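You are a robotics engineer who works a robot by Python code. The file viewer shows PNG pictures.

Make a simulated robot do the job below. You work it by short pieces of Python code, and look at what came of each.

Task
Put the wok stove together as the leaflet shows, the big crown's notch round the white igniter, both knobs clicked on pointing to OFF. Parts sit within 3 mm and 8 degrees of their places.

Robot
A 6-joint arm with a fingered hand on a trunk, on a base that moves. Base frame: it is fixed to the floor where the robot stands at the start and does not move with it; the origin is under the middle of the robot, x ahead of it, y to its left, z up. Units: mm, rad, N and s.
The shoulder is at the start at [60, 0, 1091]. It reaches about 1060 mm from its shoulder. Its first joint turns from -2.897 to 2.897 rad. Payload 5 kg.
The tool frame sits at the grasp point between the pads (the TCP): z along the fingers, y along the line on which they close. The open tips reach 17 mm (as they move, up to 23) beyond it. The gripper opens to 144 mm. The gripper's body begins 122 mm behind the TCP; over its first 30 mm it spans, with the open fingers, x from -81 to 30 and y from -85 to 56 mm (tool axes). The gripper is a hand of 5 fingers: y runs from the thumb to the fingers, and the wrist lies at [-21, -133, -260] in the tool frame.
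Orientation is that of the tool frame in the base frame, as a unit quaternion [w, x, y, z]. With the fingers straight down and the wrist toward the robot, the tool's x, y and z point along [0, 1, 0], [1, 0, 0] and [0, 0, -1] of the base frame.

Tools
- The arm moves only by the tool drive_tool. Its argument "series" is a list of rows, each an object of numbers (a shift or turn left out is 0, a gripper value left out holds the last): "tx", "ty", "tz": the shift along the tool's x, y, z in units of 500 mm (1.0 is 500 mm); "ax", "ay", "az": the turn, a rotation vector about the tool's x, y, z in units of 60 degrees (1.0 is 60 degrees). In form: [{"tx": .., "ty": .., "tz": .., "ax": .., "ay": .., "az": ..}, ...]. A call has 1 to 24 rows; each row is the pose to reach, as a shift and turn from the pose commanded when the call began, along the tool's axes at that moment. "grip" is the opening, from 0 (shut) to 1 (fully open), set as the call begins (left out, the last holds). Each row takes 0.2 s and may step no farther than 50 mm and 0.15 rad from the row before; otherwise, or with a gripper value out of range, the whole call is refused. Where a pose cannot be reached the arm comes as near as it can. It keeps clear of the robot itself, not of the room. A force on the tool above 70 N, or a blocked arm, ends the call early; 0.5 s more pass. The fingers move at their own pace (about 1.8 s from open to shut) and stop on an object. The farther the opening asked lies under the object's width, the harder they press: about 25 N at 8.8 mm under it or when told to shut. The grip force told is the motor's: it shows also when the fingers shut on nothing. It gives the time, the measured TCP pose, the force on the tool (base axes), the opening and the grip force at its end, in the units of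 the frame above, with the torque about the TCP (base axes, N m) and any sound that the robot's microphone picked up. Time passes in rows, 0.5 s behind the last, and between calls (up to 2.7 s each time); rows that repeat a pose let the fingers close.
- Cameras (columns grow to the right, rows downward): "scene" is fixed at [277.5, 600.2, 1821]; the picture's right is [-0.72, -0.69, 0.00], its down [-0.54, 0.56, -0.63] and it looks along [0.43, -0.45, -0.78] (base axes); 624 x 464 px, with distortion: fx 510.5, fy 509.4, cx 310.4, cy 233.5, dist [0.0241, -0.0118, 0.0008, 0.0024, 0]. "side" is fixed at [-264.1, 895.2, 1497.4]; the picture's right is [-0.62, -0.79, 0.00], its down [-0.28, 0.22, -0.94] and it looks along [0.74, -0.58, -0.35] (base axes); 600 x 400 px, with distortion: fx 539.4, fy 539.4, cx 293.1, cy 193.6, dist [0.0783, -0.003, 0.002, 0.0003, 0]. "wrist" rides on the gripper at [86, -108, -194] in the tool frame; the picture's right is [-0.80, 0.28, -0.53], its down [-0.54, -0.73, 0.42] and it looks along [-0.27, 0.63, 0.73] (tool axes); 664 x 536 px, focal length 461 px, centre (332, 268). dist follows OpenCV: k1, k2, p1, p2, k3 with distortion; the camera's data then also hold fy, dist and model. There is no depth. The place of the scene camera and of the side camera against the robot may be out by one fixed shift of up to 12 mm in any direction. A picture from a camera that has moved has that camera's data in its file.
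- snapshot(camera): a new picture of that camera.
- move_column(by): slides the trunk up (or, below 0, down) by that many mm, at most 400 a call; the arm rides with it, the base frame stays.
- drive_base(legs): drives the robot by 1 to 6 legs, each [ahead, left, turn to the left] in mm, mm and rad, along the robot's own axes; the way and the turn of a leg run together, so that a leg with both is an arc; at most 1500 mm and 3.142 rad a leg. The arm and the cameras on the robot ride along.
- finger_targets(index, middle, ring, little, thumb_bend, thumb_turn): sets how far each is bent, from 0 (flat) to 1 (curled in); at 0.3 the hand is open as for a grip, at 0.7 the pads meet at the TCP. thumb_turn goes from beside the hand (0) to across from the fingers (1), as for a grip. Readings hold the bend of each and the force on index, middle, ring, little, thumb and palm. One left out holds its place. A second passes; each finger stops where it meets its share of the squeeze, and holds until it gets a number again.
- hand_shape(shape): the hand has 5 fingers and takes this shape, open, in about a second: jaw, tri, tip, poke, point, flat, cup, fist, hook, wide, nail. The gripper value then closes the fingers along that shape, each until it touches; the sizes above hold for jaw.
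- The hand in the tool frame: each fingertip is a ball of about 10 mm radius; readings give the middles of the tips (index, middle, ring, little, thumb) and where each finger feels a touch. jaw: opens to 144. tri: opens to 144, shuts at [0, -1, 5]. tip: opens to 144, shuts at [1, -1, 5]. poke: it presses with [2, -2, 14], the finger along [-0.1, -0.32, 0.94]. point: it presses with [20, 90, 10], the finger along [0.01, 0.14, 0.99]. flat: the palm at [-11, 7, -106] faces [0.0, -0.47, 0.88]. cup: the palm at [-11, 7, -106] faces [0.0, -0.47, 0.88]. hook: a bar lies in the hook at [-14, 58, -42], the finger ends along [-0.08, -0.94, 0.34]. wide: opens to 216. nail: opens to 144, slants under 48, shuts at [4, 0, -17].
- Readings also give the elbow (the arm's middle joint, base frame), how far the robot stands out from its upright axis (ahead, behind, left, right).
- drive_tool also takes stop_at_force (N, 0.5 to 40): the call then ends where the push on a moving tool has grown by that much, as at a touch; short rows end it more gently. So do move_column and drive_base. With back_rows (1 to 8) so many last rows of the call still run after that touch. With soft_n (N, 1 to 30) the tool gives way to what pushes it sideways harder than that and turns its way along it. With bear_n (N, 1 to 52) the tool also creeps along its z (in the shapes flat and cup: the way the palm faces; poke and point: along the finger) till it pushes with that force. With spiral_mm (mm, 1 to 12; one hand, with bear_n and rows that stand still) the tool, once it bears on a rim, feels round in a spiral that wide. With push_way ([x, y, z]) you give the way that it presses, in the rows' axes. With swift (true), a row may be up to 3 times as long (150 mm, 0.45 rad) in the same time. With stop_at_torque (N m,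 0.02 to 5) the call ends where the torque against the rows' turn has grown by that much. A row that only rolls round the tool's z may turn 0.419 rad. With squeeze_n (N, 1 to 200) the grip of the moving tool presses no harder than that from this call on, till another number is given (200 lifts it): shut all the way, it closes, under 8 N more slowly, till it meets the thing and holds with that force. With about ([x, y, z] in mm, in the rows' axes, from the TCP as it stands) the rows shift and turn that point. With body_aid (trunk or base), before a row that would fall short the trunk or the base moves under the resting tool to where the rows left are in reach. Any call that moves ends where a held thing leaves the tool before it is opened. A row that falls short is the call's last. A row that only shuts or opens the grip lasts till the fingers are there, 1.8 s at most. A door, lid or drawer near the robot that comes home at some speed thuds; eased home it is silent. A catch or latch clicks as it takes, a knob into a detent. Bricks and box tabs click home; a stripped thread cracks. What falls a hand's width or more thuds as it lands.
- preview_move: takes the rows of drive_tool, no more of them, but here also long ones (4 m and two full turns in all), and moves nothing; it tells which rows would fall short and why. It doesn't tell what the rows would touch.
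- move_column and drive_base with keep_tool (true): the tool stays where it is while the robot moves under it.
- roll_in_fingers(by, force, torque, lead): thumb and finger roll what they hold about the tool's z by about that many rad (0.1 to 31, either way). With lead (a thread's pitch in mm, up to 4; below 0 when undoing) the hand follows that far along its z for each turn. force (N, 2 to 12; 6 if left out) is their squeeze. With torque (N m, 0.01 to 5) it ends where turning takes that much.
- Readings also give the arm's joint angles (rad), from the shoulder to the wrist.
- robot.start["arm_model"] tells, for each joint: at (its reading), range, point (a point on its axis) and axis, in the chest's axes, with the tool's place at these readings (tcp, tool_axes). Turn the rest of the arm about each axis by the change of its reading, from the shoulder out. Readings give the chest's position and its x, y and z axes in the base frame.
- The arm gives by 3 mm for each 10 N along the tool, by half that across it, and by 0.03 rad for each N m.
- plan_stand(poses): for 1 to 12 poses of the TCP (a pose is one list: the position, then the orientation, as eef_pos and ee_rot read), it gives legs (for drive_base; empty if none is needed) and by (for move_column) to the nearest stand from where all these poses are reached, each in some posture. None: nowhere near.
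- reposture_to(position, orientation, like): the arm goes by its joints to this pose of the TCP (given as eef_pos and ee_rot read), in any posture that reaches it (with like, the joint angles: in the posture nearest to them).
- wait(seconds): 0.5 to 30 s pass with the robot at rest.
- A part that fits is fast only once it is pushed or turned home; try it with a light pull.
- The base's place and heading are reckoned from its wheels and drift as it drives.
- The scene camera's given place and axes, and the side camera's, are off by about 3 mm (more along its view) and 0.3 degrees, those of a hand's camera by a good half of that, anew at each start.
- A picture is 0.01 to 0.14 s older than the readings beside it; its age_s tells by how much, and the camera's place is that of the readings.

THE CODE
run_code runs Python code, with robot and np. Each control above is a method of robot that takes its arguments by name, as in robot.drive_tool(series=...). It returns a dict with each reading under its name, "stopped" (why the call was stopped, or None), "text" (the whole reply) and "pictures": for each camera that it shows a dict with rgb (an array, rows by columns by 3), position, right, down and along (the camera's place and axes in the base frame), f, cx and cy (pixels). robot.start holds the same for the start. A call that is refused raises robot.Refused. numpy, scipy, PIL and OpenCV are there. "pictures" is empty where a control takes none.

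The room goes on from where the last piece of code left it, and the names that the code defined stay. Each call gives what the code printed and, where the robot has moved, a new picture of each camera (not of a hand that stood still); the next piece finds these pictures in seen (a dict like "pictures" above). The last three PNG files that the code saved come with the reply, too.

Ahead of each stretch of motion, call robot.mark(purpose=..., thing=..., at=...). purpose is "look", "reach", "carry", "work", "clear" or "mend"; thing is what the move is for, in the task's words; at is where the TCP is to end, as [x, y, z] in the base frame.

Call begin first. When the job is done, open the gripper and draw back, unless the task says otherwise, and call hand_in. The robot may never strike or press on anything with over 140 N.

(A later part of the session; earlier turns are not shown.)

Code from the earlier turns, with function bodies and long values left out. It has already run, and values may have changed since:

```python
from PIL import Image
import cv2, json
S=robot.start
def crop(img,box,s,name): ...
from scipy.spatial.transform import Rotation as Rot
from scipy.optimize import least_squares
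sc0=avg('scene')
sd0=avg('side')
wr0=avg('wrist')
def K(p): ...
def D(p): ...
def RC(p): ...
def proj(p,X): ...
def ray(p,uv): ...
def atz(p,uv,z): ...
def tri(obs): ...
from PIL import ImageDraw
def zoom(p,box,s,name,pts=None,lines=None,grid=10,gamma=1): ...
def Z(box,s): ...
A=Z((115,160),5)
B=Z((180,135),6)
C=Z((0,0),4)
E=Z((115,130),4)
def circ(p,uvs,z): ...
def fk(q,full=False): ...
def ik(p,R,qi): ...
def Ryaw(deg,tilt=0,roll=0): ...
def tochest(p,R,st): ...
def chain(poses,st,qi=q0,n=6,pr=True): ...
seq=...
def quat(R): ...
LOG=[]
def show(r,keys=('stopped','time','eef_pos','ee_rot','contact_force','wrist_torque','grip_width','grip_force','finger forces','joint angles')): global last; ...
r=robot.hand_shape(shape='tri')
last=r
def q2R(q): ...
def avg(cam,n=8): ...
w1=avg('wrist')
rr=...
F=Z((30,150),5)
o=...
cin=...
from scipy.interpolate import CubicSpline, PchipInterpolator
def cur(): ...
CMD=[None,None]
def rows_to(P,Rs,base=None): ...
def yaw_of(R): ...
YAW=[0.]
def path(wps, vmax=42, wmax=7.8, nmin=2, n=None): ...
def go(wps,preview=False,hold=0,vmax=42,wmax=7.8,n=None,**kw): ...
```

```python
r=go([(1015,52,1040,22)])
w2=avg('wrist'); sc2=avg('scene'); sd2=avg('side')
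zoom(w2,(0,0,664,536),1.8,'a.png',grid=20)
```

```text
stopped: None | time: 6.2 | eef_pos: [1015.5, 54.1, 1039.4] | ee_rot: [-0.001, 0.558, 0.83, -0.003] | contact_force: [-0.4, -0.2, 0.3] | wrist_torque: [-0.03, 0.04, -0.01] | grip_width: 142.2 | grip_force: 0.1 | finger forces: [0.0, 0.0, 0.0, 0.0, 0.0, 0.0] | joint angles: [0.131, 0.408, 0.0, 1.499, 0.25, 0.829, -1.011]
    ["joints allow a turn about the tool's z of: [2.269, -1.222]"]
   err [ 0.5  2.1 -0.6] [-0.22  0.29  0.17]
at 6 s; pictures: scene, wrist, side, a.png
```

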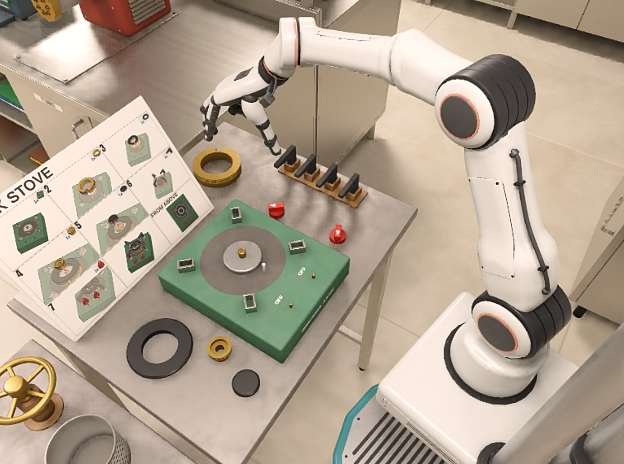

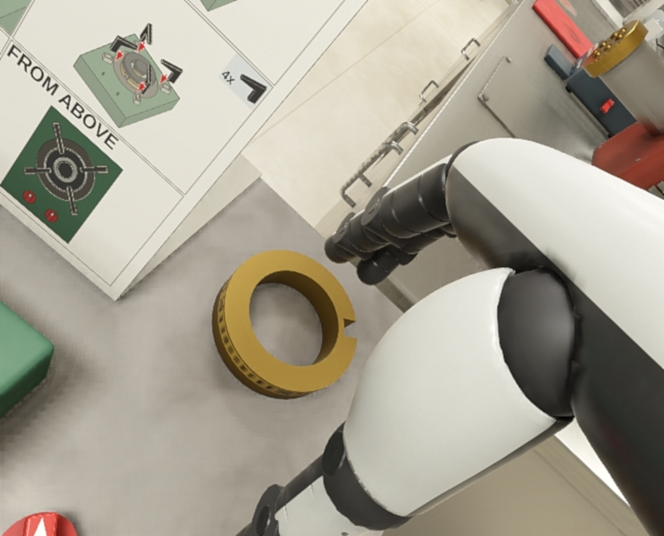

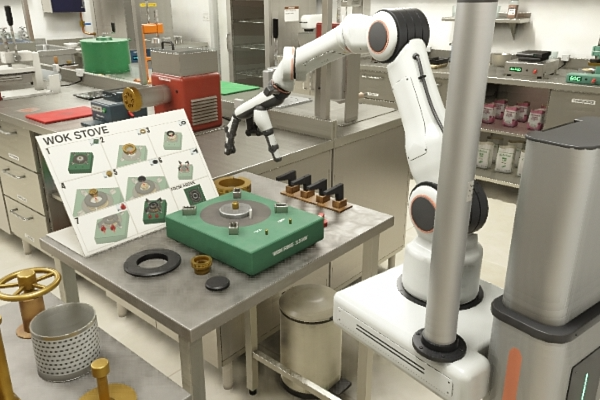

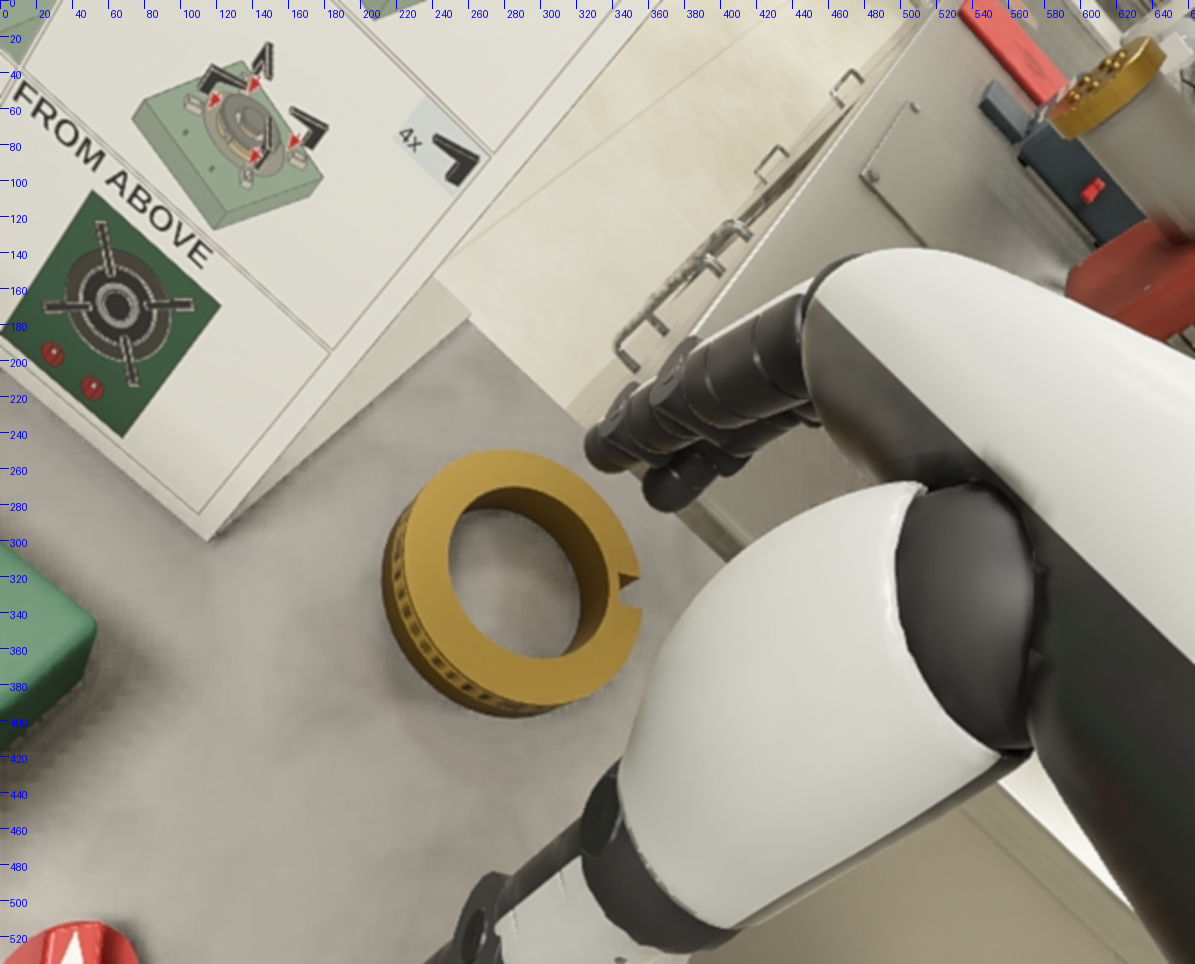

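```python
from scipy.ndimage import map_coordinates
V=dict(sc0=sc0,sd0=sd0,w1=w1,w2=w2)
P={};PR={}
def par(n,v,s=None):
    P[n]=np.atleast_1d(np.array(v,float))
    if s is not None: PR[n]=(P[n].copy(),np.ones_like(P[n])*s)
par('wrist_r',[0,0,0],.2);par('wrist_t',[0,0,0],1.8)
par('scene_r',[0,0,0],.5);par('scene_t',[0,0,0],10);par('side_r',[0,0,0],.5);par('side_t',[0,0,0],10)
def addview(n,p):
    V[n]=p; p['R0']=RC(p)
    if p['cam']=='wrist': par(n+'_r',[0,0,0],.04);par(n+'_t',[0,0,0],.3)
for n in list(V): addview(n,V[n])
def campose(n,P):
    p=V[n];c=p['cam'];R=p['R0']
    if c=='wrist':
        return Rot.from_rotvec(np.radians(P['wrist_r']+P[n+'_r'])).as_matrix()@R,p['position']+R.T@P['wrist_t']+P[n+'_t']
    return Rot.from_rotvec(np.radians(P[c+'_r'])).as_matrix()@R,p['position']+P[c+'_t']
def cv_(n):
    R,t=campose(n,P); p=dict(V[n]); p.update(position=t,right=R[0],down=R[1],along=R[2]); return p
def pj(n,X,P,cp=None):
    R,t=cp or campose(n,P); p=V[n]; Xc=(np.atleast_2d(X)-t)@R.T; x=Xc[:,0]/Xc[:,2];y=Xc[:,1]/Xc[:,2]
    if 'dist' in p:
        k1,k2,p1,p2,k3=p['dist'];r2=x*x+y*y;g=1+k1*r2+k2*r2*r2
        x,y=x*g+2*p1*x*y+p2*(r2+2*x*x),y*g+p1*(r2+2*y*y)+2*p2*x*y
    return np.c_[p['f']*x+p['cx'],p.get('fy',p['f'])*y+p['cy']]
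def circle(c,r,z,s): a=np.radians(s); return np.c_[c[0]+r*np.cos(a),c[1]+r*np.sin(a),np.full(len(a),float(np.ravel(z)[0]))]
def seg(a,b,s): return np.outer(1-s,a)+np.outer(s,b)
EDG={};PTS={}
def edge(key,view,fn,s,sig=.4): EDG[key]=dict(v=view,fn=fn,s=np.array(s,float),sig=sig)
def point(key,view,fn,uv,sig=.6): PTS[key]=dict(v=view,fn=fn,uv=np.array(uv,float),sig=sig)
def findedge(e,rad,gmin=4):
    n=e['v'];s=e['s'];uv=pj(n,e['fn'](P,s),P);t=pj(n,e['fn'](P,s+1e-3),P)-uv;t/=np.linalg.norm(t,axis=1)[:,None];nr=np.c_[-t[:,1],t[:,0]]
    img=V[n].setdefault('f32',V[n]['rgb'].astype(np.float32)); o=np.arange(-rad-1.5,rad+1.51,.25)
    G_=uv[:,None,None,:]+o[None,:,None,None]*nr[:,None,None,:]+np.array([-1,0,1.])[None,None,:,None]*t[:,None,None,:]
    pr=cv2.remap(img,G_[...,0].reshape(len(s),-1).astype(np.float32),G_[...,1].reshape(len(s),-1).astype(np.float32),cv2.INTER_CUBIC).reshape(len(s),len(o),3,3).mean(2)
    g=np.linalg.norm(pr[:,4:]-pr[:,:-4],axis=2); oo=o[2:-2]; off=np.zeros(len(s));ok=np.zeros(len(s),bool)
    H_,W_=img.shape[:2]
    for i in range(len(s)):
        pk=[j for j in range(2,len(oo)-2) if g[i,j]>=g[i,j-1] and g[i,j]>g[i,j+1] and g[i,j]>gmin]
        if not pk or not(3<uv[i,0]<W_-4 and 3<uv[i,1]<H_-4): continue
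        j=max(pk,key=lambda j:g[i,j]*np.exp(-.5*(oo[j]/rad)**2))
        a,b,c=g[i,j-2],g[i,j],g[i,j+2]; dn=a-2*b+c
        off[i]=oo[j]+(np.clip(.25*(a-c)/dn,-.4,.4) if dn<0 else 0);ok[i]=True
    e.update(uv=uv+off[:,None]*nr,nr=nr,ok=ok)
def solve(free,keys=None,rads=(),pr=True,refind=None):
    ek=[k for k in EDG if keys is None or any(k.startswith(x) for x in keys)]; pk=[k for k in PTS if keys is None or any(k.startswith(x) for x in keys)]
    free=[f for f in free if f in P]; sz=np.cumsum([0]+[len(P[f]) for f in free])
    vs=set([EDG[k]['v'] for k in ek]+[PTS[k]['v'] for k in pk])
    def res(x,parts=False):
        Q=dict(P)
        for i,f in enumerate(free): Q[f]=x[sz[i]:sz[i+1]]
        cp={v:campose(v,Q) for v in vs}; out={}
        for k in ek:
            e=EDG[k]
            if 'ok' not in e or not e['ok'].any(): continue
            m=e['ok']; out[k]=((pj(e['v'],e['fn'](Q,e['s'][m]),Q,cp[e['v']])-e['uv'][m])*e['nr'][m]).sum(1)/e['sig']
        for k in pk:
            e=PTS[k]; out[k]=(pj(e['v'],e['fn'](Q),Q,cp[e['v']])[0]-e['uv'])/e['sig']
        if parts: return out
        r=np.concatenate(list(out.values())); r=np.sign(r)*np.sqrt(4*np.log1p(r*r/4))
        return np.concatenate([r]+[(Q[f]-PR[f][0])/PR[f][1] for f in free if f in PR])
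    for rad in (rads or [None]):
        if rad:
            for k in ek:
                if refind is None or any(k.startswith(x) for x in refind): findedge(EDG[k],rad)
        x=np.concatenate([P[f] for f in free]); r=least_squares(res,x,x_scale='jac',max_nfev=25)
        for i,f in enumerate(free): P[f]=r.x[sz[i]:sz[i+1]].copy()
    sd=np.sqrt(np.diag(np.linalg.pinv(r.jac.T@r.jac)))
    if pr:
        for i,f in enumerate(free):
            if not(f[:-2] in V): print(f,P[f],'+-',sd[sz[i]:sz[i+1]])
        o=res(r.x,True); print({k:round(float(np.sqrt(np.mean(v**2))*(EDG.get(k) or PTS.get(k))['sig']),2) for k,v in o.items() if np.sqrt(np.mean(v**2))>1.3})
def CAMS(): return [k for k in P if k[-2:] in('_r','_t') and (k[:-2] in V or k[:-2] in('wrist','scene','side'))]
def draw(view,box,s,name,keys=None,gamma=.8,pts=None,lines=None):
    im=zoom(cv_(view),box,s,None,grid=20,gamma=gamma,pts=pts,lines=lines); d=ImageDraw.Draw(im); f=lambda u,v:((u-box[0]+.5)*s,(v-box[1]+.5)*s)
    for k,e in EDG.items():
        if e['v']!=view or (keys is not None and not any(k.startswith(x) for x in keys)): continue
        for u,v in pj(view,e['fn'](P,e['s']),P): x,y=f(u,v); d.ellipse([x-1.5,y-1.5,x+1.5,y+1.5],fill='cyan')
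        if 'ok' in e:
            for u,v in e['uv'][e['ok']]: x,y=f(u,v); d.ellipse([x-1,y-1,x+1,y+1],fill='red')
    if name: im.save(name)
    return im
def az(view,c):
    t=campose(view,P)[1]; return np.degrees(np.arctan2(t[1]-c[1],t[0]-c[0]))
def uvec(a): return np.array([np.cos(np.radians(a)),np.sin(np.radians(a)),0])
def fr(c,a,u,v,z): return np.array([c[0],c[1],0])+uvec(a)*u+uvec(a+90)*v+[0,0,float(np.ravel(z)[0])]
# coarse points
W2=Z((0,0),1.8)
par('tz',908);par('cr',[1092,77]);par('cr_a',-47);par('crD',[58,39,28]);par('notch',[8,44])
crp=lambda u,v:(lambda P:fr(P['cr'],P['cr_a'][0],*(u(P),v*P['notch'][0]),P['tz']+P['crD'][2]))
no=lambda P:np.sqrt(P['crD'][0]**2-P['notch'][0]**2); ni=lambda P:P['notch'][1]
for v,L in dict(w1=[C(741,209),C(755,245),C(706,205),C(716,238)],w2=[W2(640,578),W2(641,609),W2(619,573),W2(619,604)],sc0=[B(213,74),B(257,73),B(220,95),B(253,95)]).items():
    for i,(u,sg) in enumerate([(no,1),(no,-1),(ni,1),(ni,-1)]): point(f'cr_n{i}{v}',v,crp(u,sg),L[i],1.)
def free_pt(n,X,obs,sig=.7):
    par('pt_'+n,X)
    for v,uv in obs.items(): point('pt_'+n+v,v,lambda P,n=n:P['pt_'+n],uv,sig)
free_pt('lf',[1006,168,908],dict(sc0=B(206,436),w1=C(61,190),w2=W2(209,542)))
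free_pt('pl1',[757,-65,912],dict(sd0=A(1127,259),sc0=B(1056,434),w1=F(236,937)))
free_pt('pl2',[767,-122,912],dict(sd0=A(1187,230),sc0=B(1129,346),w1=F(563,1044)))
free_pt('tc',[1230,-60,908],dict(sd0=A(650,55),sc0=(223,121),w1=C(1069,337)),1.2)
free_pt('pl3',[975,-16,912],dict(sd0=A(827,163),sc0=B(587,215),w1=C(657,651)))
for n,o in dict(jet=[A(602,213),B(372,693)],ign=[A(678,247),E(595,539)],sp1=[A(877,295),E(795,578)],sp2=[A(758,349),E(704,696)],cap=[A(513,612),E(524,1009)],ring=[A(187,503),E(180,868)]).items():
    free_pt(n,tri([(sd0,o[0]),(sc0,o[1])])[0],dict(sd0=o[0],sc0=o[1]))
free_pt('crc',[1092,77,936],dict(sd0=A(583,113),sc0=B(220,168),w1=C(560,192),w2=W2(529,572)),1.2)
PTF=lambda:[k for k in P if k.startswith('pt_')]
solve(CAMS()+PTF(),keys=['pt_'])
```

```text
wrist_r [ 0.02 -0.11 -0.04] +- [0.19 0.17 0.16]
wrist_t [ 0.32 -0.37  0.11] +- [1.77 1.68 1.76]
scene_r [ 0.02 -0.17  0.12] +- [0.31 0.29 0.31]
scene_t [ 3.8  -1.15 -2.91] +- [6.14 6.14 6.33]
side_r [0.26 0.07 0.07] +- [0.28 0.24 0.41]
side_t [ 5.03 -3.48 -4.26] +- [7.05 6.64 7.74]
pt_lf [1005.55  166.23  906.85] +- [2.61 1.93 3.98]
pt_pl1 [760.89 -66.86 909.17] +- [2.46 2.27 4.78]
pt_pl2 [ 771.86 -124.72  908.4 ] +- [2.69 2.5  5.22]
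pt_tc [1240.06  -62.05  901.91] +- [6.58 3.19 5.72]
pt_pl3 [986.03 -25.65 908.46] +- [3.55 2.39 4.47]
pt_jet [802.95 246.31 999.97] +- [4.85 3.42 5.52]
pt_ign [746.6  239.39 998.49] +- [4.56 3.43 5.48]
pt_sp1 [665.36 182.   986.  ] +- [4.09 3.59 5.48]
pt_sp2 [650.61 260.45 985.63] +- [4.24 3.44 5.6 ]
pt_cap [624.22 406.3  915.5 ] +- [4.6  3.24 6.33]
pt_ring [795.4  473.48 917.62] +- [5.78 3.13 6.76]
pt_crc [1095.79   77.17  932.76] +- [3.74 2.31 4.32]
{}
at 6 s; pictures: none, as the robot has not moved
```

```python
P['cr'][:]=P['pt_crc'][:2]; P['tz'][0]=906; P['crD'][2]=27
for k in list(PTS):
    if k.startswith('pt_crc'): del PTS[k]
del P['pt_crc']
for v in('sc0','sd0','w1','w2'):
    a=az(v,P['cr'])
    edge('cr_in'+v,v,lambda P,s:circle(P['cr'],P['crD'][1],P['tz']+P['crD'][2],s),np.arange(0,360,12))
    if v!='sd0':
        edge('cr_out'+v,v,lambda P,s:circle(P['cr'],P['crD'][0],P['tz']+P['crD'][2],s),np.arange(-30,300,10))
        edge('cr_bot'+v,v,lambda P,s:circle(P['cr'],P['crD'][0],P['tz'],s),a+np.arange(-60,61,10),.6)
        edge('cr_boti'+v,v,lambda P,s:circle(P['cr'],P['crD'][1],P['tz'],s),a+180+np.arange(-45,46,10),.6)
for v in('sc0','w1','w2'): PTS['pt_lf'+v]['sig']=1.
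solve(CAMS()+PTF()+['cr','cr_a','crD','notch','tz'],rads=(4,2,1.5))
draw('w2',(195,235,375,410),6,'a.png');draw('w1',(70,0,200,110),8,'b.png');draw('sc0',(185,140,250,192),14,'c.png')
```

```text
wrist_r [ 0.05 -0.07 -0.1 ] +- [0.11 0.1  0.11]
wrist_t [ 0.27 -0.81  0.03] +- [1.74 1.63 1.74]
scene_r [-0.03 -0.22  0.07] +- [0.23 0.24 0.23]
scene_t [ 5.87 -1.55 -5.73] +- [4.13 4.97 5.14]
side_r [0.09 0.02 0.09] +- [0.24 0.21 0.33]
side_t [ 4.15 -1.72 -8.24] +- [5.41 6.17 6.95]
pt_lf [1004.99  166.37  908.  ] +- [2.29 1.94 2.96]
pt_pl1 [760.82 -66.36 909.84] +- [2.14 1.9  3.31]
pt_pl2 [ 771.68 -124.18  909.15] +- [2.31 2.01 3.59]
pt_tc [1238.33  -61.96  903.3 ] +- [5.37 2.82 4.17]
pt_pl3 [985.33 -25.45 909.54] +- [2.71 2.07 2.81]
pt_jet [804.28 245.14 998.74] +- [3.84 2.96 4.01]
pt_ign [748.07 238.18 997.06] +- [3.61 3.   4.05]
pt_sp1 [666.88 180.75 984.44] +- [3.29 3.24 4.18]
pt_sp2 [652.39 259.09 983.72] +- [3.28 3.02 4.21]
pt_cap [626.56 404.76 912.75] +- [3.35 2.75 4.58]
pt_ring [797.79 471.93 915.2 ] +- [4.08 2.47 4.64]
cr [1097.82   76.92] +- [2.24 1.96]
cr_a [-46.65] +- [0.45]
crD [59.44 40.19 26.79] +- [0.19 0.14 0.2 ]
notch [ 7.77 45.8 ] +- [0.38 0.58]
tz [905.57] +- [2.13]
{}
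at 6 s; pictures: a.png, b.png, c.png
```

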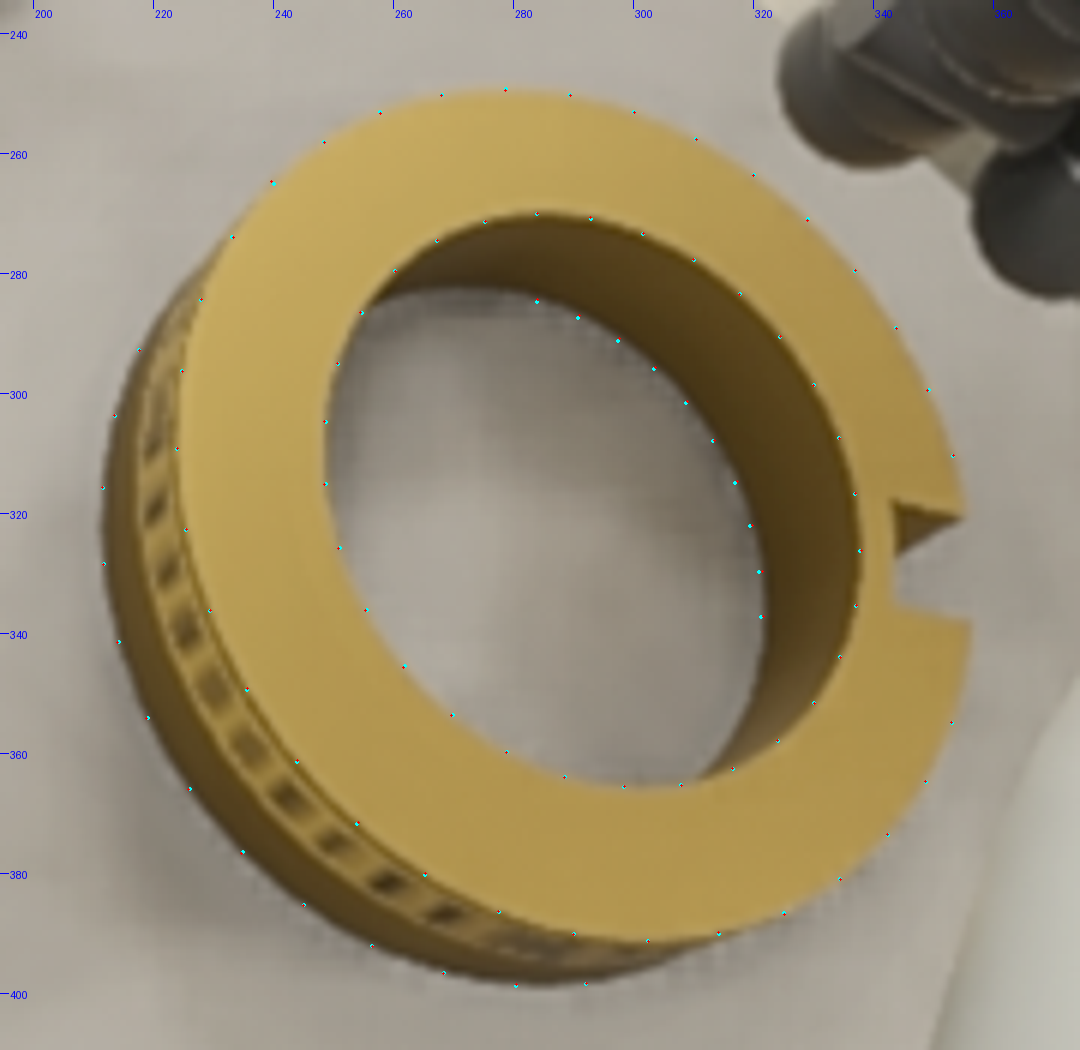

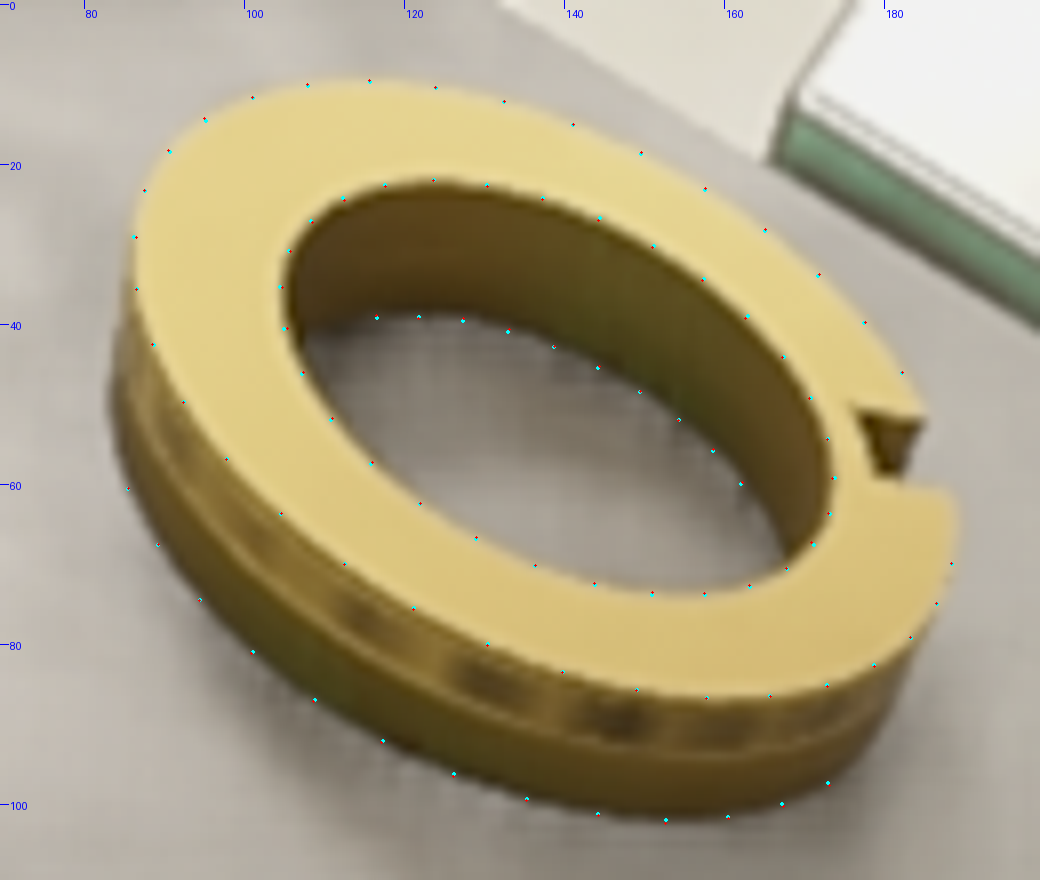

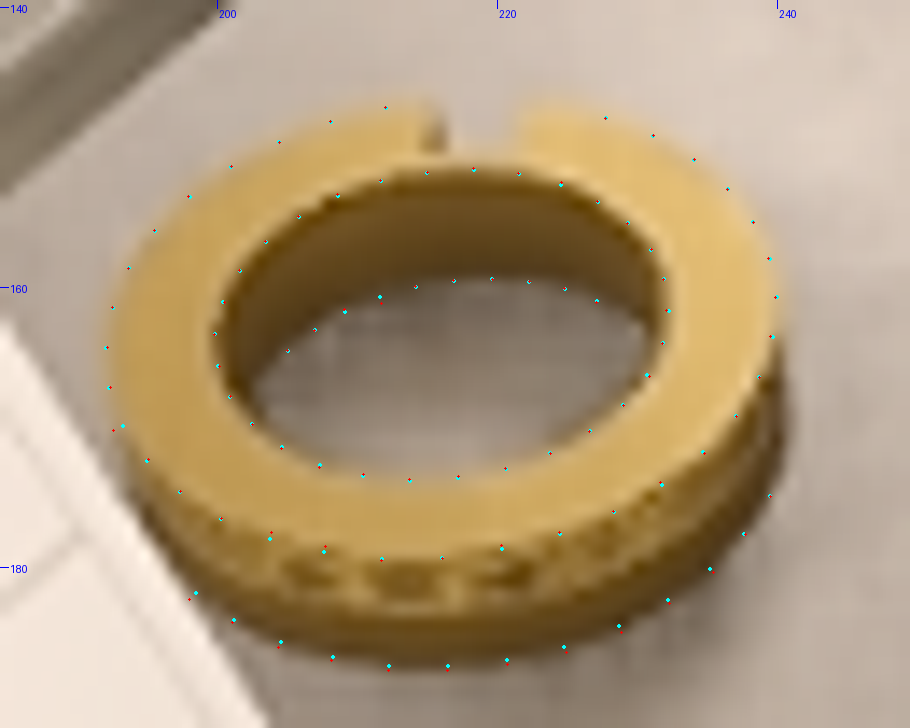

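```python
def rebase():
    p,R=cur(); CMD[:]=[p,R]; y=yaw_of(R); YAW[0]=y+360*round((YAW[0]-y)/360)
rebase()
go([(1097.8,76.9,932,22),(1080,72,1000,22),(950,75,1050,-20),(804,245,1050,-101),(804,245,998,-101)],preview=True)
robot.mark(purpose='reach',thing='big crown',at=[1098,77,932])
r=go([(1085,73,995,22),(1097.8,76.9,958,22),(1097.8,76.9,933,22)],vmax=28)
w3=avg('wrist'); addview('w3',w3)
print(r['fingertips'])
draw('w3',(140,160,460,536),2.8,'a.png',lines=[circle(P['cr'],P['crD'][0],P['tz']+P['crD'][2],np.arange(0,361,5)),circle(P['cr'],P['crD'][1],P['tz']+P['crD'][2],np.arange(0,361,5))])
```

```text
25 rows; every row is in reach
fingertips at the last pose, as now bent (base frame): [[801.0, 163.0, 993.0], [775.0, 167.0, 992.0], [770.0, 261.0, 1076.0], [754.0, 265.0, 1086.0], [819.0, 326.0, 996.0]]
stopped: None | time: 8.3 | eef_pos: [1097.9, 75.2, 934.5] | ee_rot: [-0.001, 0.559, 0.829, -0.002] | contact_force: [-3.8, -2.3, 3.0] | wrist_torque: [-0.09, 0.21, -0.02] | grip_width: 142.2 | grip_force: 0.1 | finger forces: [0.0, 0.0, 0.1, 0.1, 4.3, 0.0] | joint angles: [0.084, 0.737, 0.0, 1.25, 0.297, 0.723, -0.976]
    ['touch: [-, -, -, -, [0.4, -82.1, 7.1]]', "joints allow a turn about the tool's z of: [0.175, -0.873]"]
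   err [ 0.1 -1.7  1.5] [-0.13  0.22  0.02]
[[12.7, 81.0, 5.3], [-12.5, 82.2, 6.6], [-35.4, -9.6, -78.5], [-52.2, -11.0, -87.6], [0.5, -88.8, 0.9]]
at 9 s; pictures: scene, wrist, side, a.png
```

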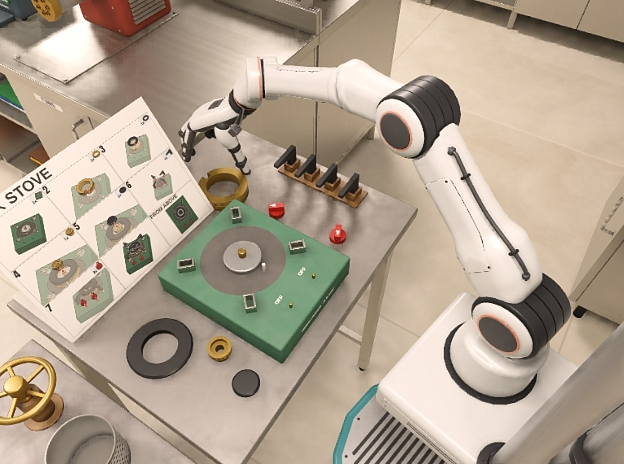

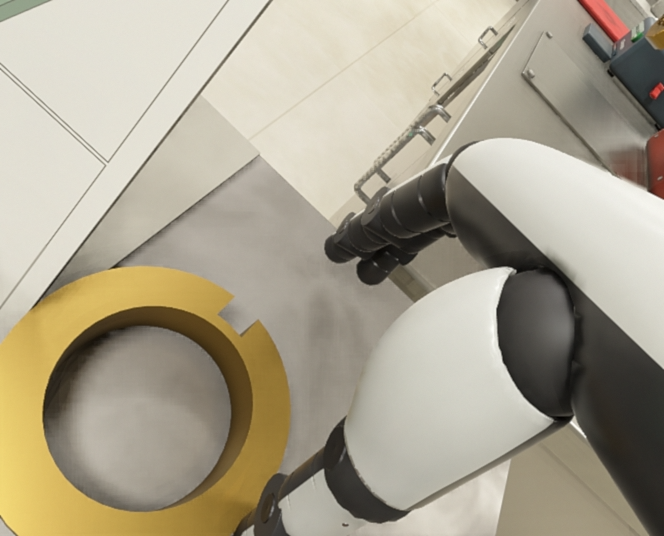

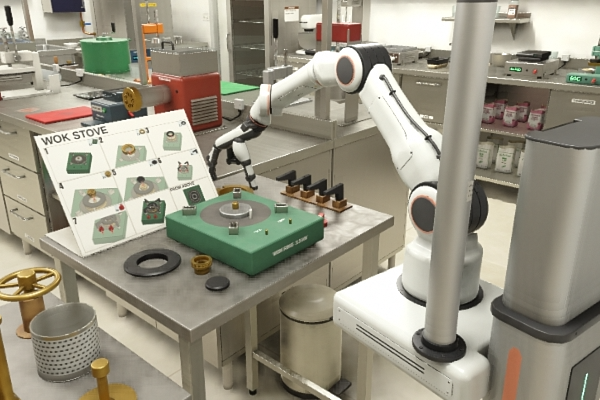

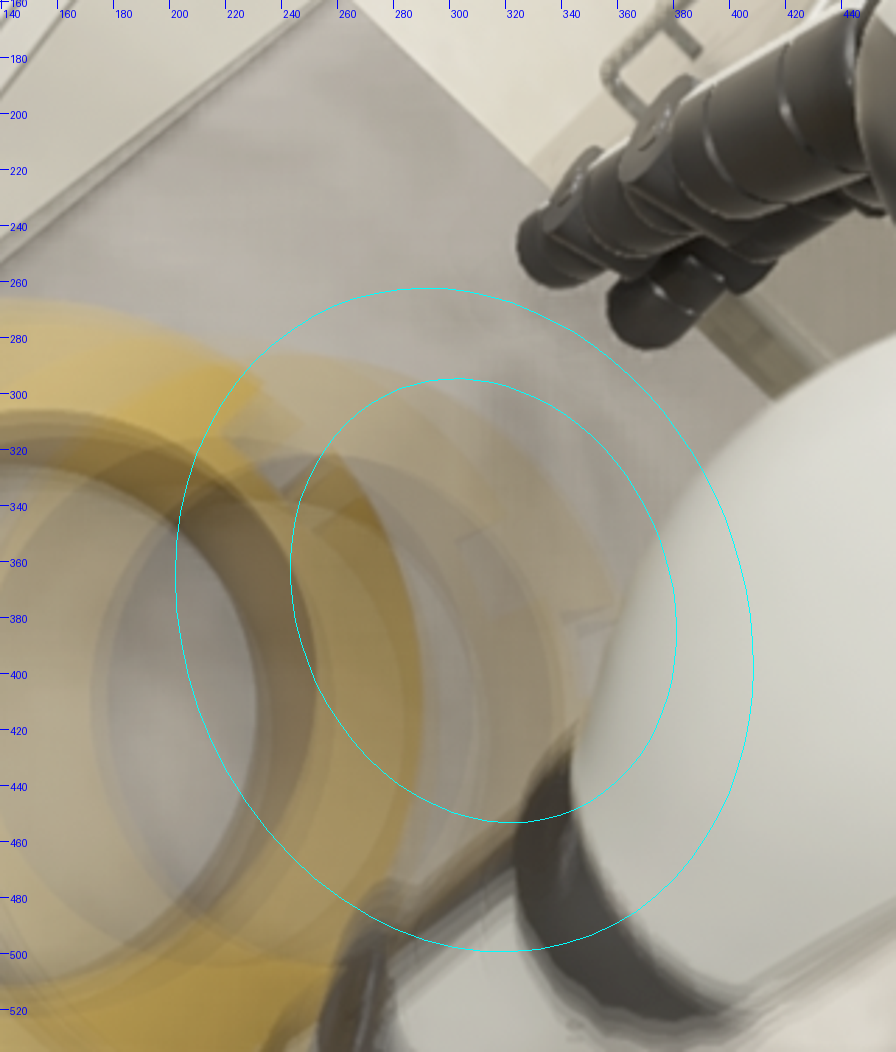

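```python
print([l['fingertips'] for l in LOG]); print(LOG[-1]['text'])
Image.fromarray(LOG[-1]['pictures']['wrist']['rgb']).save('a.png'); print(LOG[-1]['pictures']['wrist']['age_s'])
rr=robot.snapshot(camera='wrist'); print(rr['text'])
w3=avg('wrist'); addview('w3',w3); sc3=avg('scene'); sd3=avg('side'); addview('sc3',sc3); addview('sd3',sd3)
zoom(sc3,(160,110,290,240),8,'b.png',gamma=.8)
zoom(sd3,(185,130,285,215),10,'c.png',gamma=.8)
```

```text
[[[12.7, 81.0, 5.3], [-12.5, 82.2, 6.6], [-35.4, -9.6, -78.5], [-52.2, -11.0, -87.6], [0.0, -82.8, 3.1]], [[12.7, 81.0, 5.3], [-12.5, 82.2, 6.6], [-35.4, -9.6, -78.5], [-52.2, -11.0, -87.6], [0.5, -88.8, 0.9]]]
time: 8.3
eef_pos: [1097.9, 75.2, 934.5]
ee_rot: [-0.001, 0.559, 0.829, -0.002]
contact_force: [-3.8, -2.3, 3.0]
wrist_torque: [-0.09, 0.21, -0.02]
grip_width: 142.2
grip_force: 0.1
shape: tri
bend: [0.31, 0.3, 0.95, 0.96, 0.26, 0.97]
finger forces: [0.0, 0.0, 0.1, 0.1, 4.3, 0.0]
fingertips: [[12.7, 81.0, 5.3], [-12.5, 82.2, 6.6], [-35.4, -9.6, -78.5], [-52.2, -11.0, -87.6], [0.5, -88.8, 0.9]]
touch: [-, -, -, -, [0.4, -82.1, 7.1]]
joint angles: [0.084, 0.737, 0.0, 1.25, 0.297, 0.723, -0.976]
elbow: [592.2, 37.3, 1325.2]
joints allow a turn about the tool's z of: [0.175, -0.873]
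trunk travel left (down, up): [-500.0, 90.0]
robot x, y, heading: [267.0, 62.2, -0.005]
stands out: [941.0, 319.0, 319.0, 319.0]
chest position: [267.9, 61.2, 1090.6]
chest axes: [[1.0, -0.0004, -0.0013], [0.0004, 1.0, -0.0002], [0.0013, 0.0002, 1.0]]
Traceback (most recent call last):
  File "code14", line 3, in <module>
    Image.fromarray(LOG[-1]['pictures']['wrist']['rgb']).save('a.png'); print(LOG[-1]['pictures']['wrist']['age_s'])
                    ~~~~~~~~~~~~~~~~~~~^^^^^^^^^
KeyError: 'wrist'
at 9 s; pictures: none, as the robot has not moved
```

```python
rr=robot.snapshot(camera='wrist'); print(rr['text'])
w3=avg('wrist'); addview('w3',w3); sc3=avg('scene'); sd3=avg('side'); addview('sc3',sc3); addview('sd3',sd3)
zoom(w3,(0,0,664,536),1.7,'a.png',grid=20)
zoom(sc3,(160,110,290,240),8,'b.png',gamma=.8)
zoom(sd3,(185,130,285,215),10,'c.png',gamma=.8)
```

```text
taken
at 9 s; pictures: a.png, b.png, c.png
```

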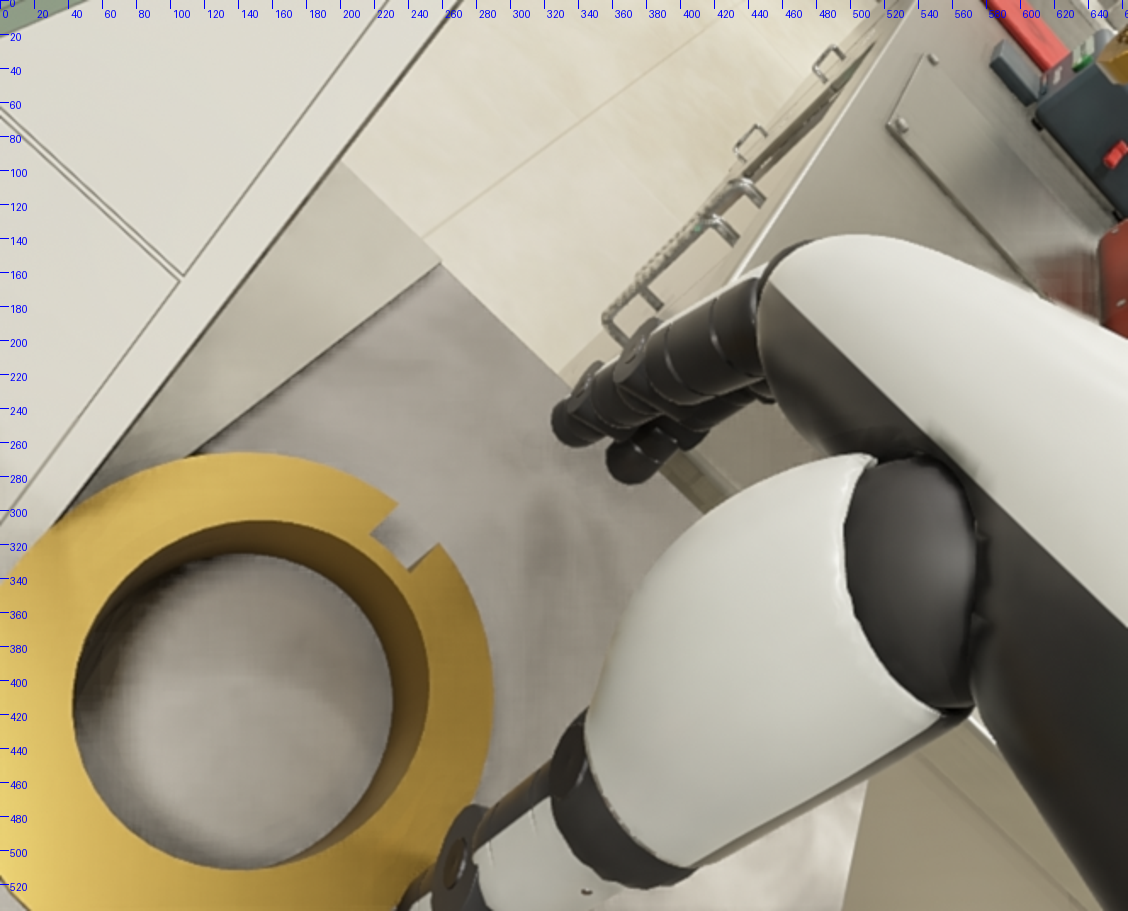

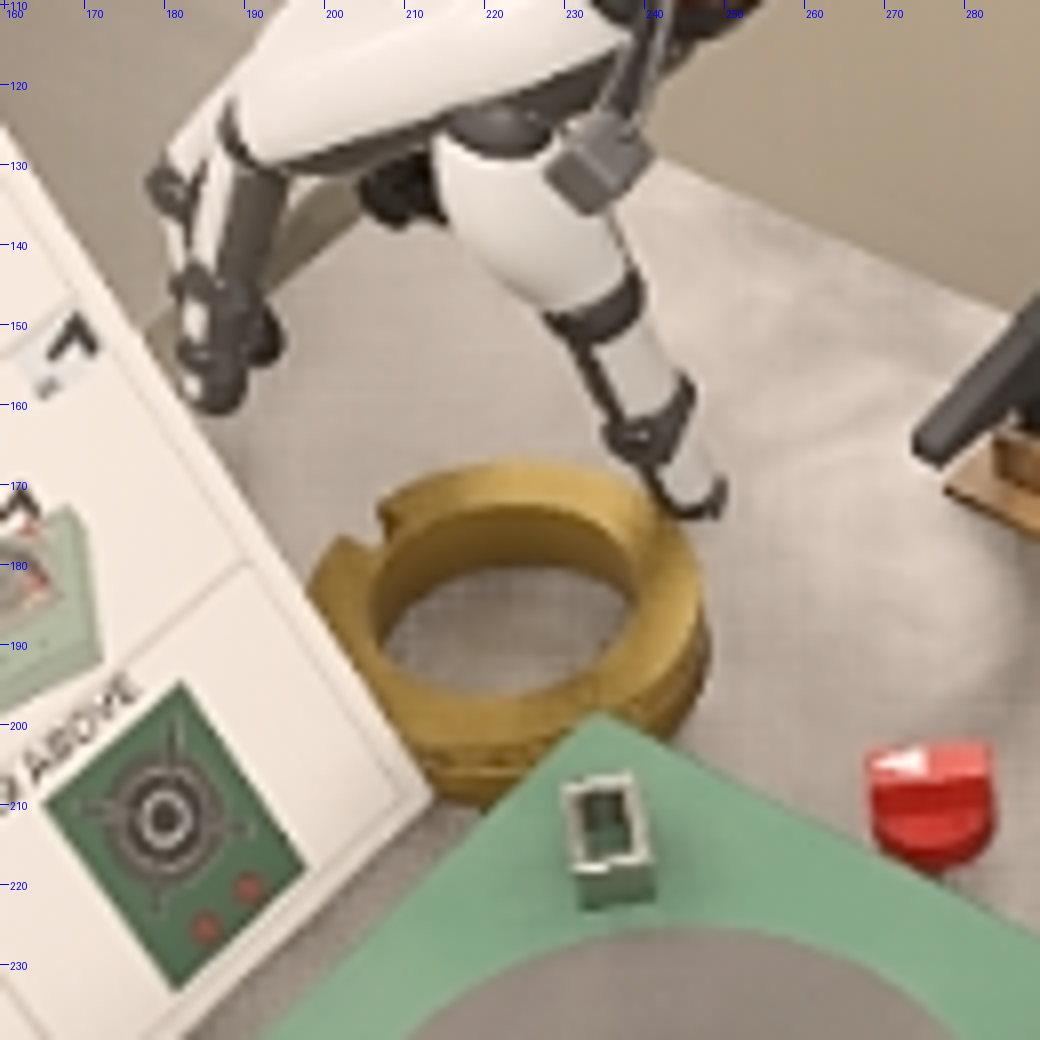

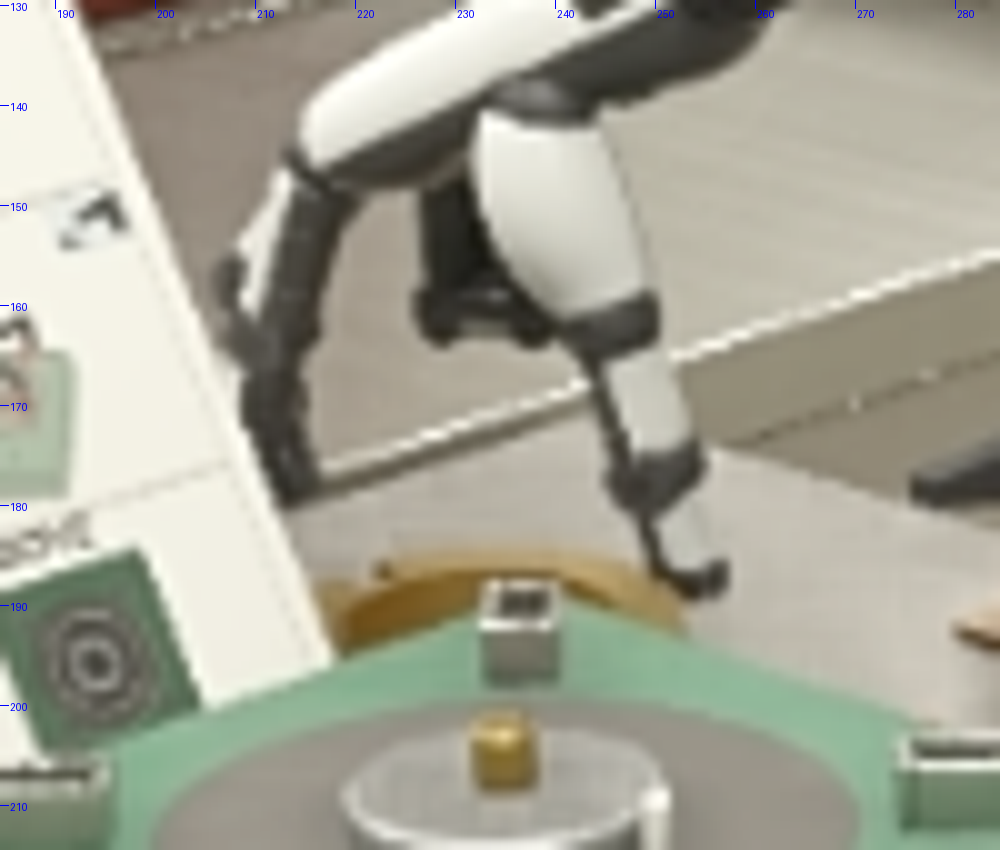

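```python
W3=Z((0,0),1.7); S3=Z((160,110),8)
c,_=circ(cv_('w3'),[W3(*q) for q in [(72,705),(130,572),(260,520),(380,570),(430,690),(370,820),(240,869),(120,820)]],932.4); print(c,_)
nn=atz(cv_('w3'),[W3(398,504),W3(439,544),W3(370,534),W3(410,573)],932.4); print(nn)
par('c2',c[:2]); par('c2_a',np.degrees(np.arctan2(*(nn.mean(0)[:2]-c[:2])[::-1])))
crp2=lambda u,v:(lambda P:fr(P['c2'],P['c2_a'][0],*(u(P),v*P['notch'][0]),P['tz']+P['crD'][2]))
for i,(u,sg) in enumerate([(no,1),(no,-1),(ni,1),(ni,-1)]): point(f'c2_n{i}','w3',crp2(u,sg),[W3(398,504),W3(439,544),W3(370,534),W3(410,573)][i],.7)
for v in('w3','sc3'):
    a=az(v,P['c2'])
    edge('c2_in'+v,v,lambda P,s:circle(P['c2'],P['crD'][1],P['tz']+P['crD'][2],s),np.arange(0,360,12))
    edge('c2_boti'+v,v,lambda P,s:circle(P['c2'],P['crD'][1],P['tz'],s),a+180+np.arange(-45,46,10),.6)
edge('c2_outw3','w3',lambda P,s:circle(P['c2'],P['crD'][0],P['tz']+P['crD'][2],s),np.r_[-90:-12:8,22:75:8])
# stove model: centre, heading, top z
par('st',[804.5,246]); par('st_a',11); par('st_z',970); par('hub',[39,12]); par('dish',87); par('box',[-180,120,120])
for v in('sc0','sd0'):
    a=az(v,P['st'])
    edge('st_dish'+v,v,lambda P,s:circle(P['st'],P['dish'][0],P['st_z'],s),np.arange(0,360,8))
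    edge('st_hub'+v,v,lambda P,s:circle(P['st'],P['hub'][0],P['st_z']+P['hub'][1],s),a+180+np.arange(-80,81,10))
    edge('st_hubb'+v,v,lambda P,s:circle(P['st'],P['hub'][0],P['st_z'],s),a+np.arange(-50,31,10))
solve(['st','st_z','hub','dish'],keys=['st_'],rads=(3,2,1.5))
solve(CAMS()+PTF()+['cr','cr_a','crD','notch','tz','c2','c2_a','st','st_z','hub','dish'],rads=(3,1.5),refind=['c2','st'])
draw('w3',(0,240,320,536),3,'a.png');draw('sc0',(155,195,355,365),6,'b.png');draw('sd0',(160,180,330,260),7,'c.png')
tzv=P['tz'][0]
print('lf corner',atz(cv_('sc3'),S3(434,797),tzv+1),atz(cv_('sc0'),B(206,436),tzv+1))
print('lf base',atz(cv_('w3'),[W3(441,263),W3(190,455)],tzv+2))
print('stove corner',atz(cv_('sc3'),S3(597,713),P['st_z'][0]),atz(cv_('w2'),W2(97,625),P['st_z'][0]))
```

```text
[1029.42  116.81   40.06] [ 0.02  0.25  0.12 -0.51  0.25  0.29 -0.22 -0.2 ]
[[1086.02  132.97  932.4 ]
 [1088.15  116.73  932.4 ]
 [1073.21  130.77  932.4 ]
 [1075.12  115.54  932.4 ]]
st [804.27 245.55] +- [0.29 0.21]
st_z [971.54] +- [0.29]
hub [37.16 12.39] +- [0.35 0.48]
dish [87.59] +- [0.12]
{'st_hubbsc0': 1.59, 'st_hubsd0': 0.52, 'st_hubbsd0': 0.62}
wrist_r [ 0.   -0.07 -0.04] +- [0.09 0.08 0.1 ]
wrist_t [ 1.14 -0.82  0.88] +- [1.64 1.62 1.69]
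scene_r [-0.11 -0.27 -0.02] +- [0.18 0.2  0.19]
scene_t [ 4.94  2.83 -4.99] +- [3.55 3.95 4.2 ]
side_r [ 0.35 -0.03 -0.11] +- [0.16 0.2  0.19]
side_t [ 5.72  0.38 -2.1 ] +- [4.64 4.99 5.02]
pt_lf [1007.13  166.68  906.02] +- [2.1  1.84 2.83]
pt_pl1 [762.61 -67.16 907.05] +- [1.93 1.8  2.8 ]
pt_pl2 [ 773.66 -125.34  906.13] +- [2.07 1.89 2.99]
pt_tc [1241.44  -62.49  901.58] +- [5.19 2.66 3.97]
pt_pl3 [987.95 -25.92 907.29] +- [2.48 1.94 2.6 ]
pt_jet [804.03 247.6  999.74] +- [3.5  2.72 3.68]
pt_ign [747.68 240.82 998.17] +- [3.26 2.74 3.65]
pt_sp1 [666.45 183.45 985.33] +- [2.98 2.97 3.67]
pt_sp2 [651.76 262.13 985.22] +- [2.9  2.7  3.63]
pt_cap [625.96 408.08 915.09] +- [2.85 2.36 3.7 ]
pt_ring [797.16 474.89 917.64] +- [3.49 2.13 3.83]
cr [1100.45   76.88] +- [1.94 1.82]
cr_a [-46.61] +- [0.44]
crD [59.7  40.46 26.77] +- [0.15 0.11 0.16]
notch [ 7.94 45.65] +- [0.17 0.27]
tz [903.87] +- [1.89]
c2 [1031.02  116.02] +- [1.75 1.69]
c2_a [8.13] +- [0.24]
st [804.24 247.95] +- [2.02 1.82]
st_z [972.35] +- [2.32]
hub [36.93 12.64] +- [0.37 0.48]
dish [87.66] +- [0.32]
{'c2_outw3': 0.54, 'st_hubbsc0': 1.45, 'st_hubbsd0': 0.56, 'c2_n1': 0.91}
lf corner [[1004.18  169.85  904.87]] [[1008.89  165.66  904.87]]
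lf base [[1187.72  202.41  905.87]
 [1060.33  180.75  905.87]]
stove corner [[941.97 150.01 972.35]] [[943.78 147.96 972.35]]
at 9 s; pictures: a.png, b.png, c.png
```

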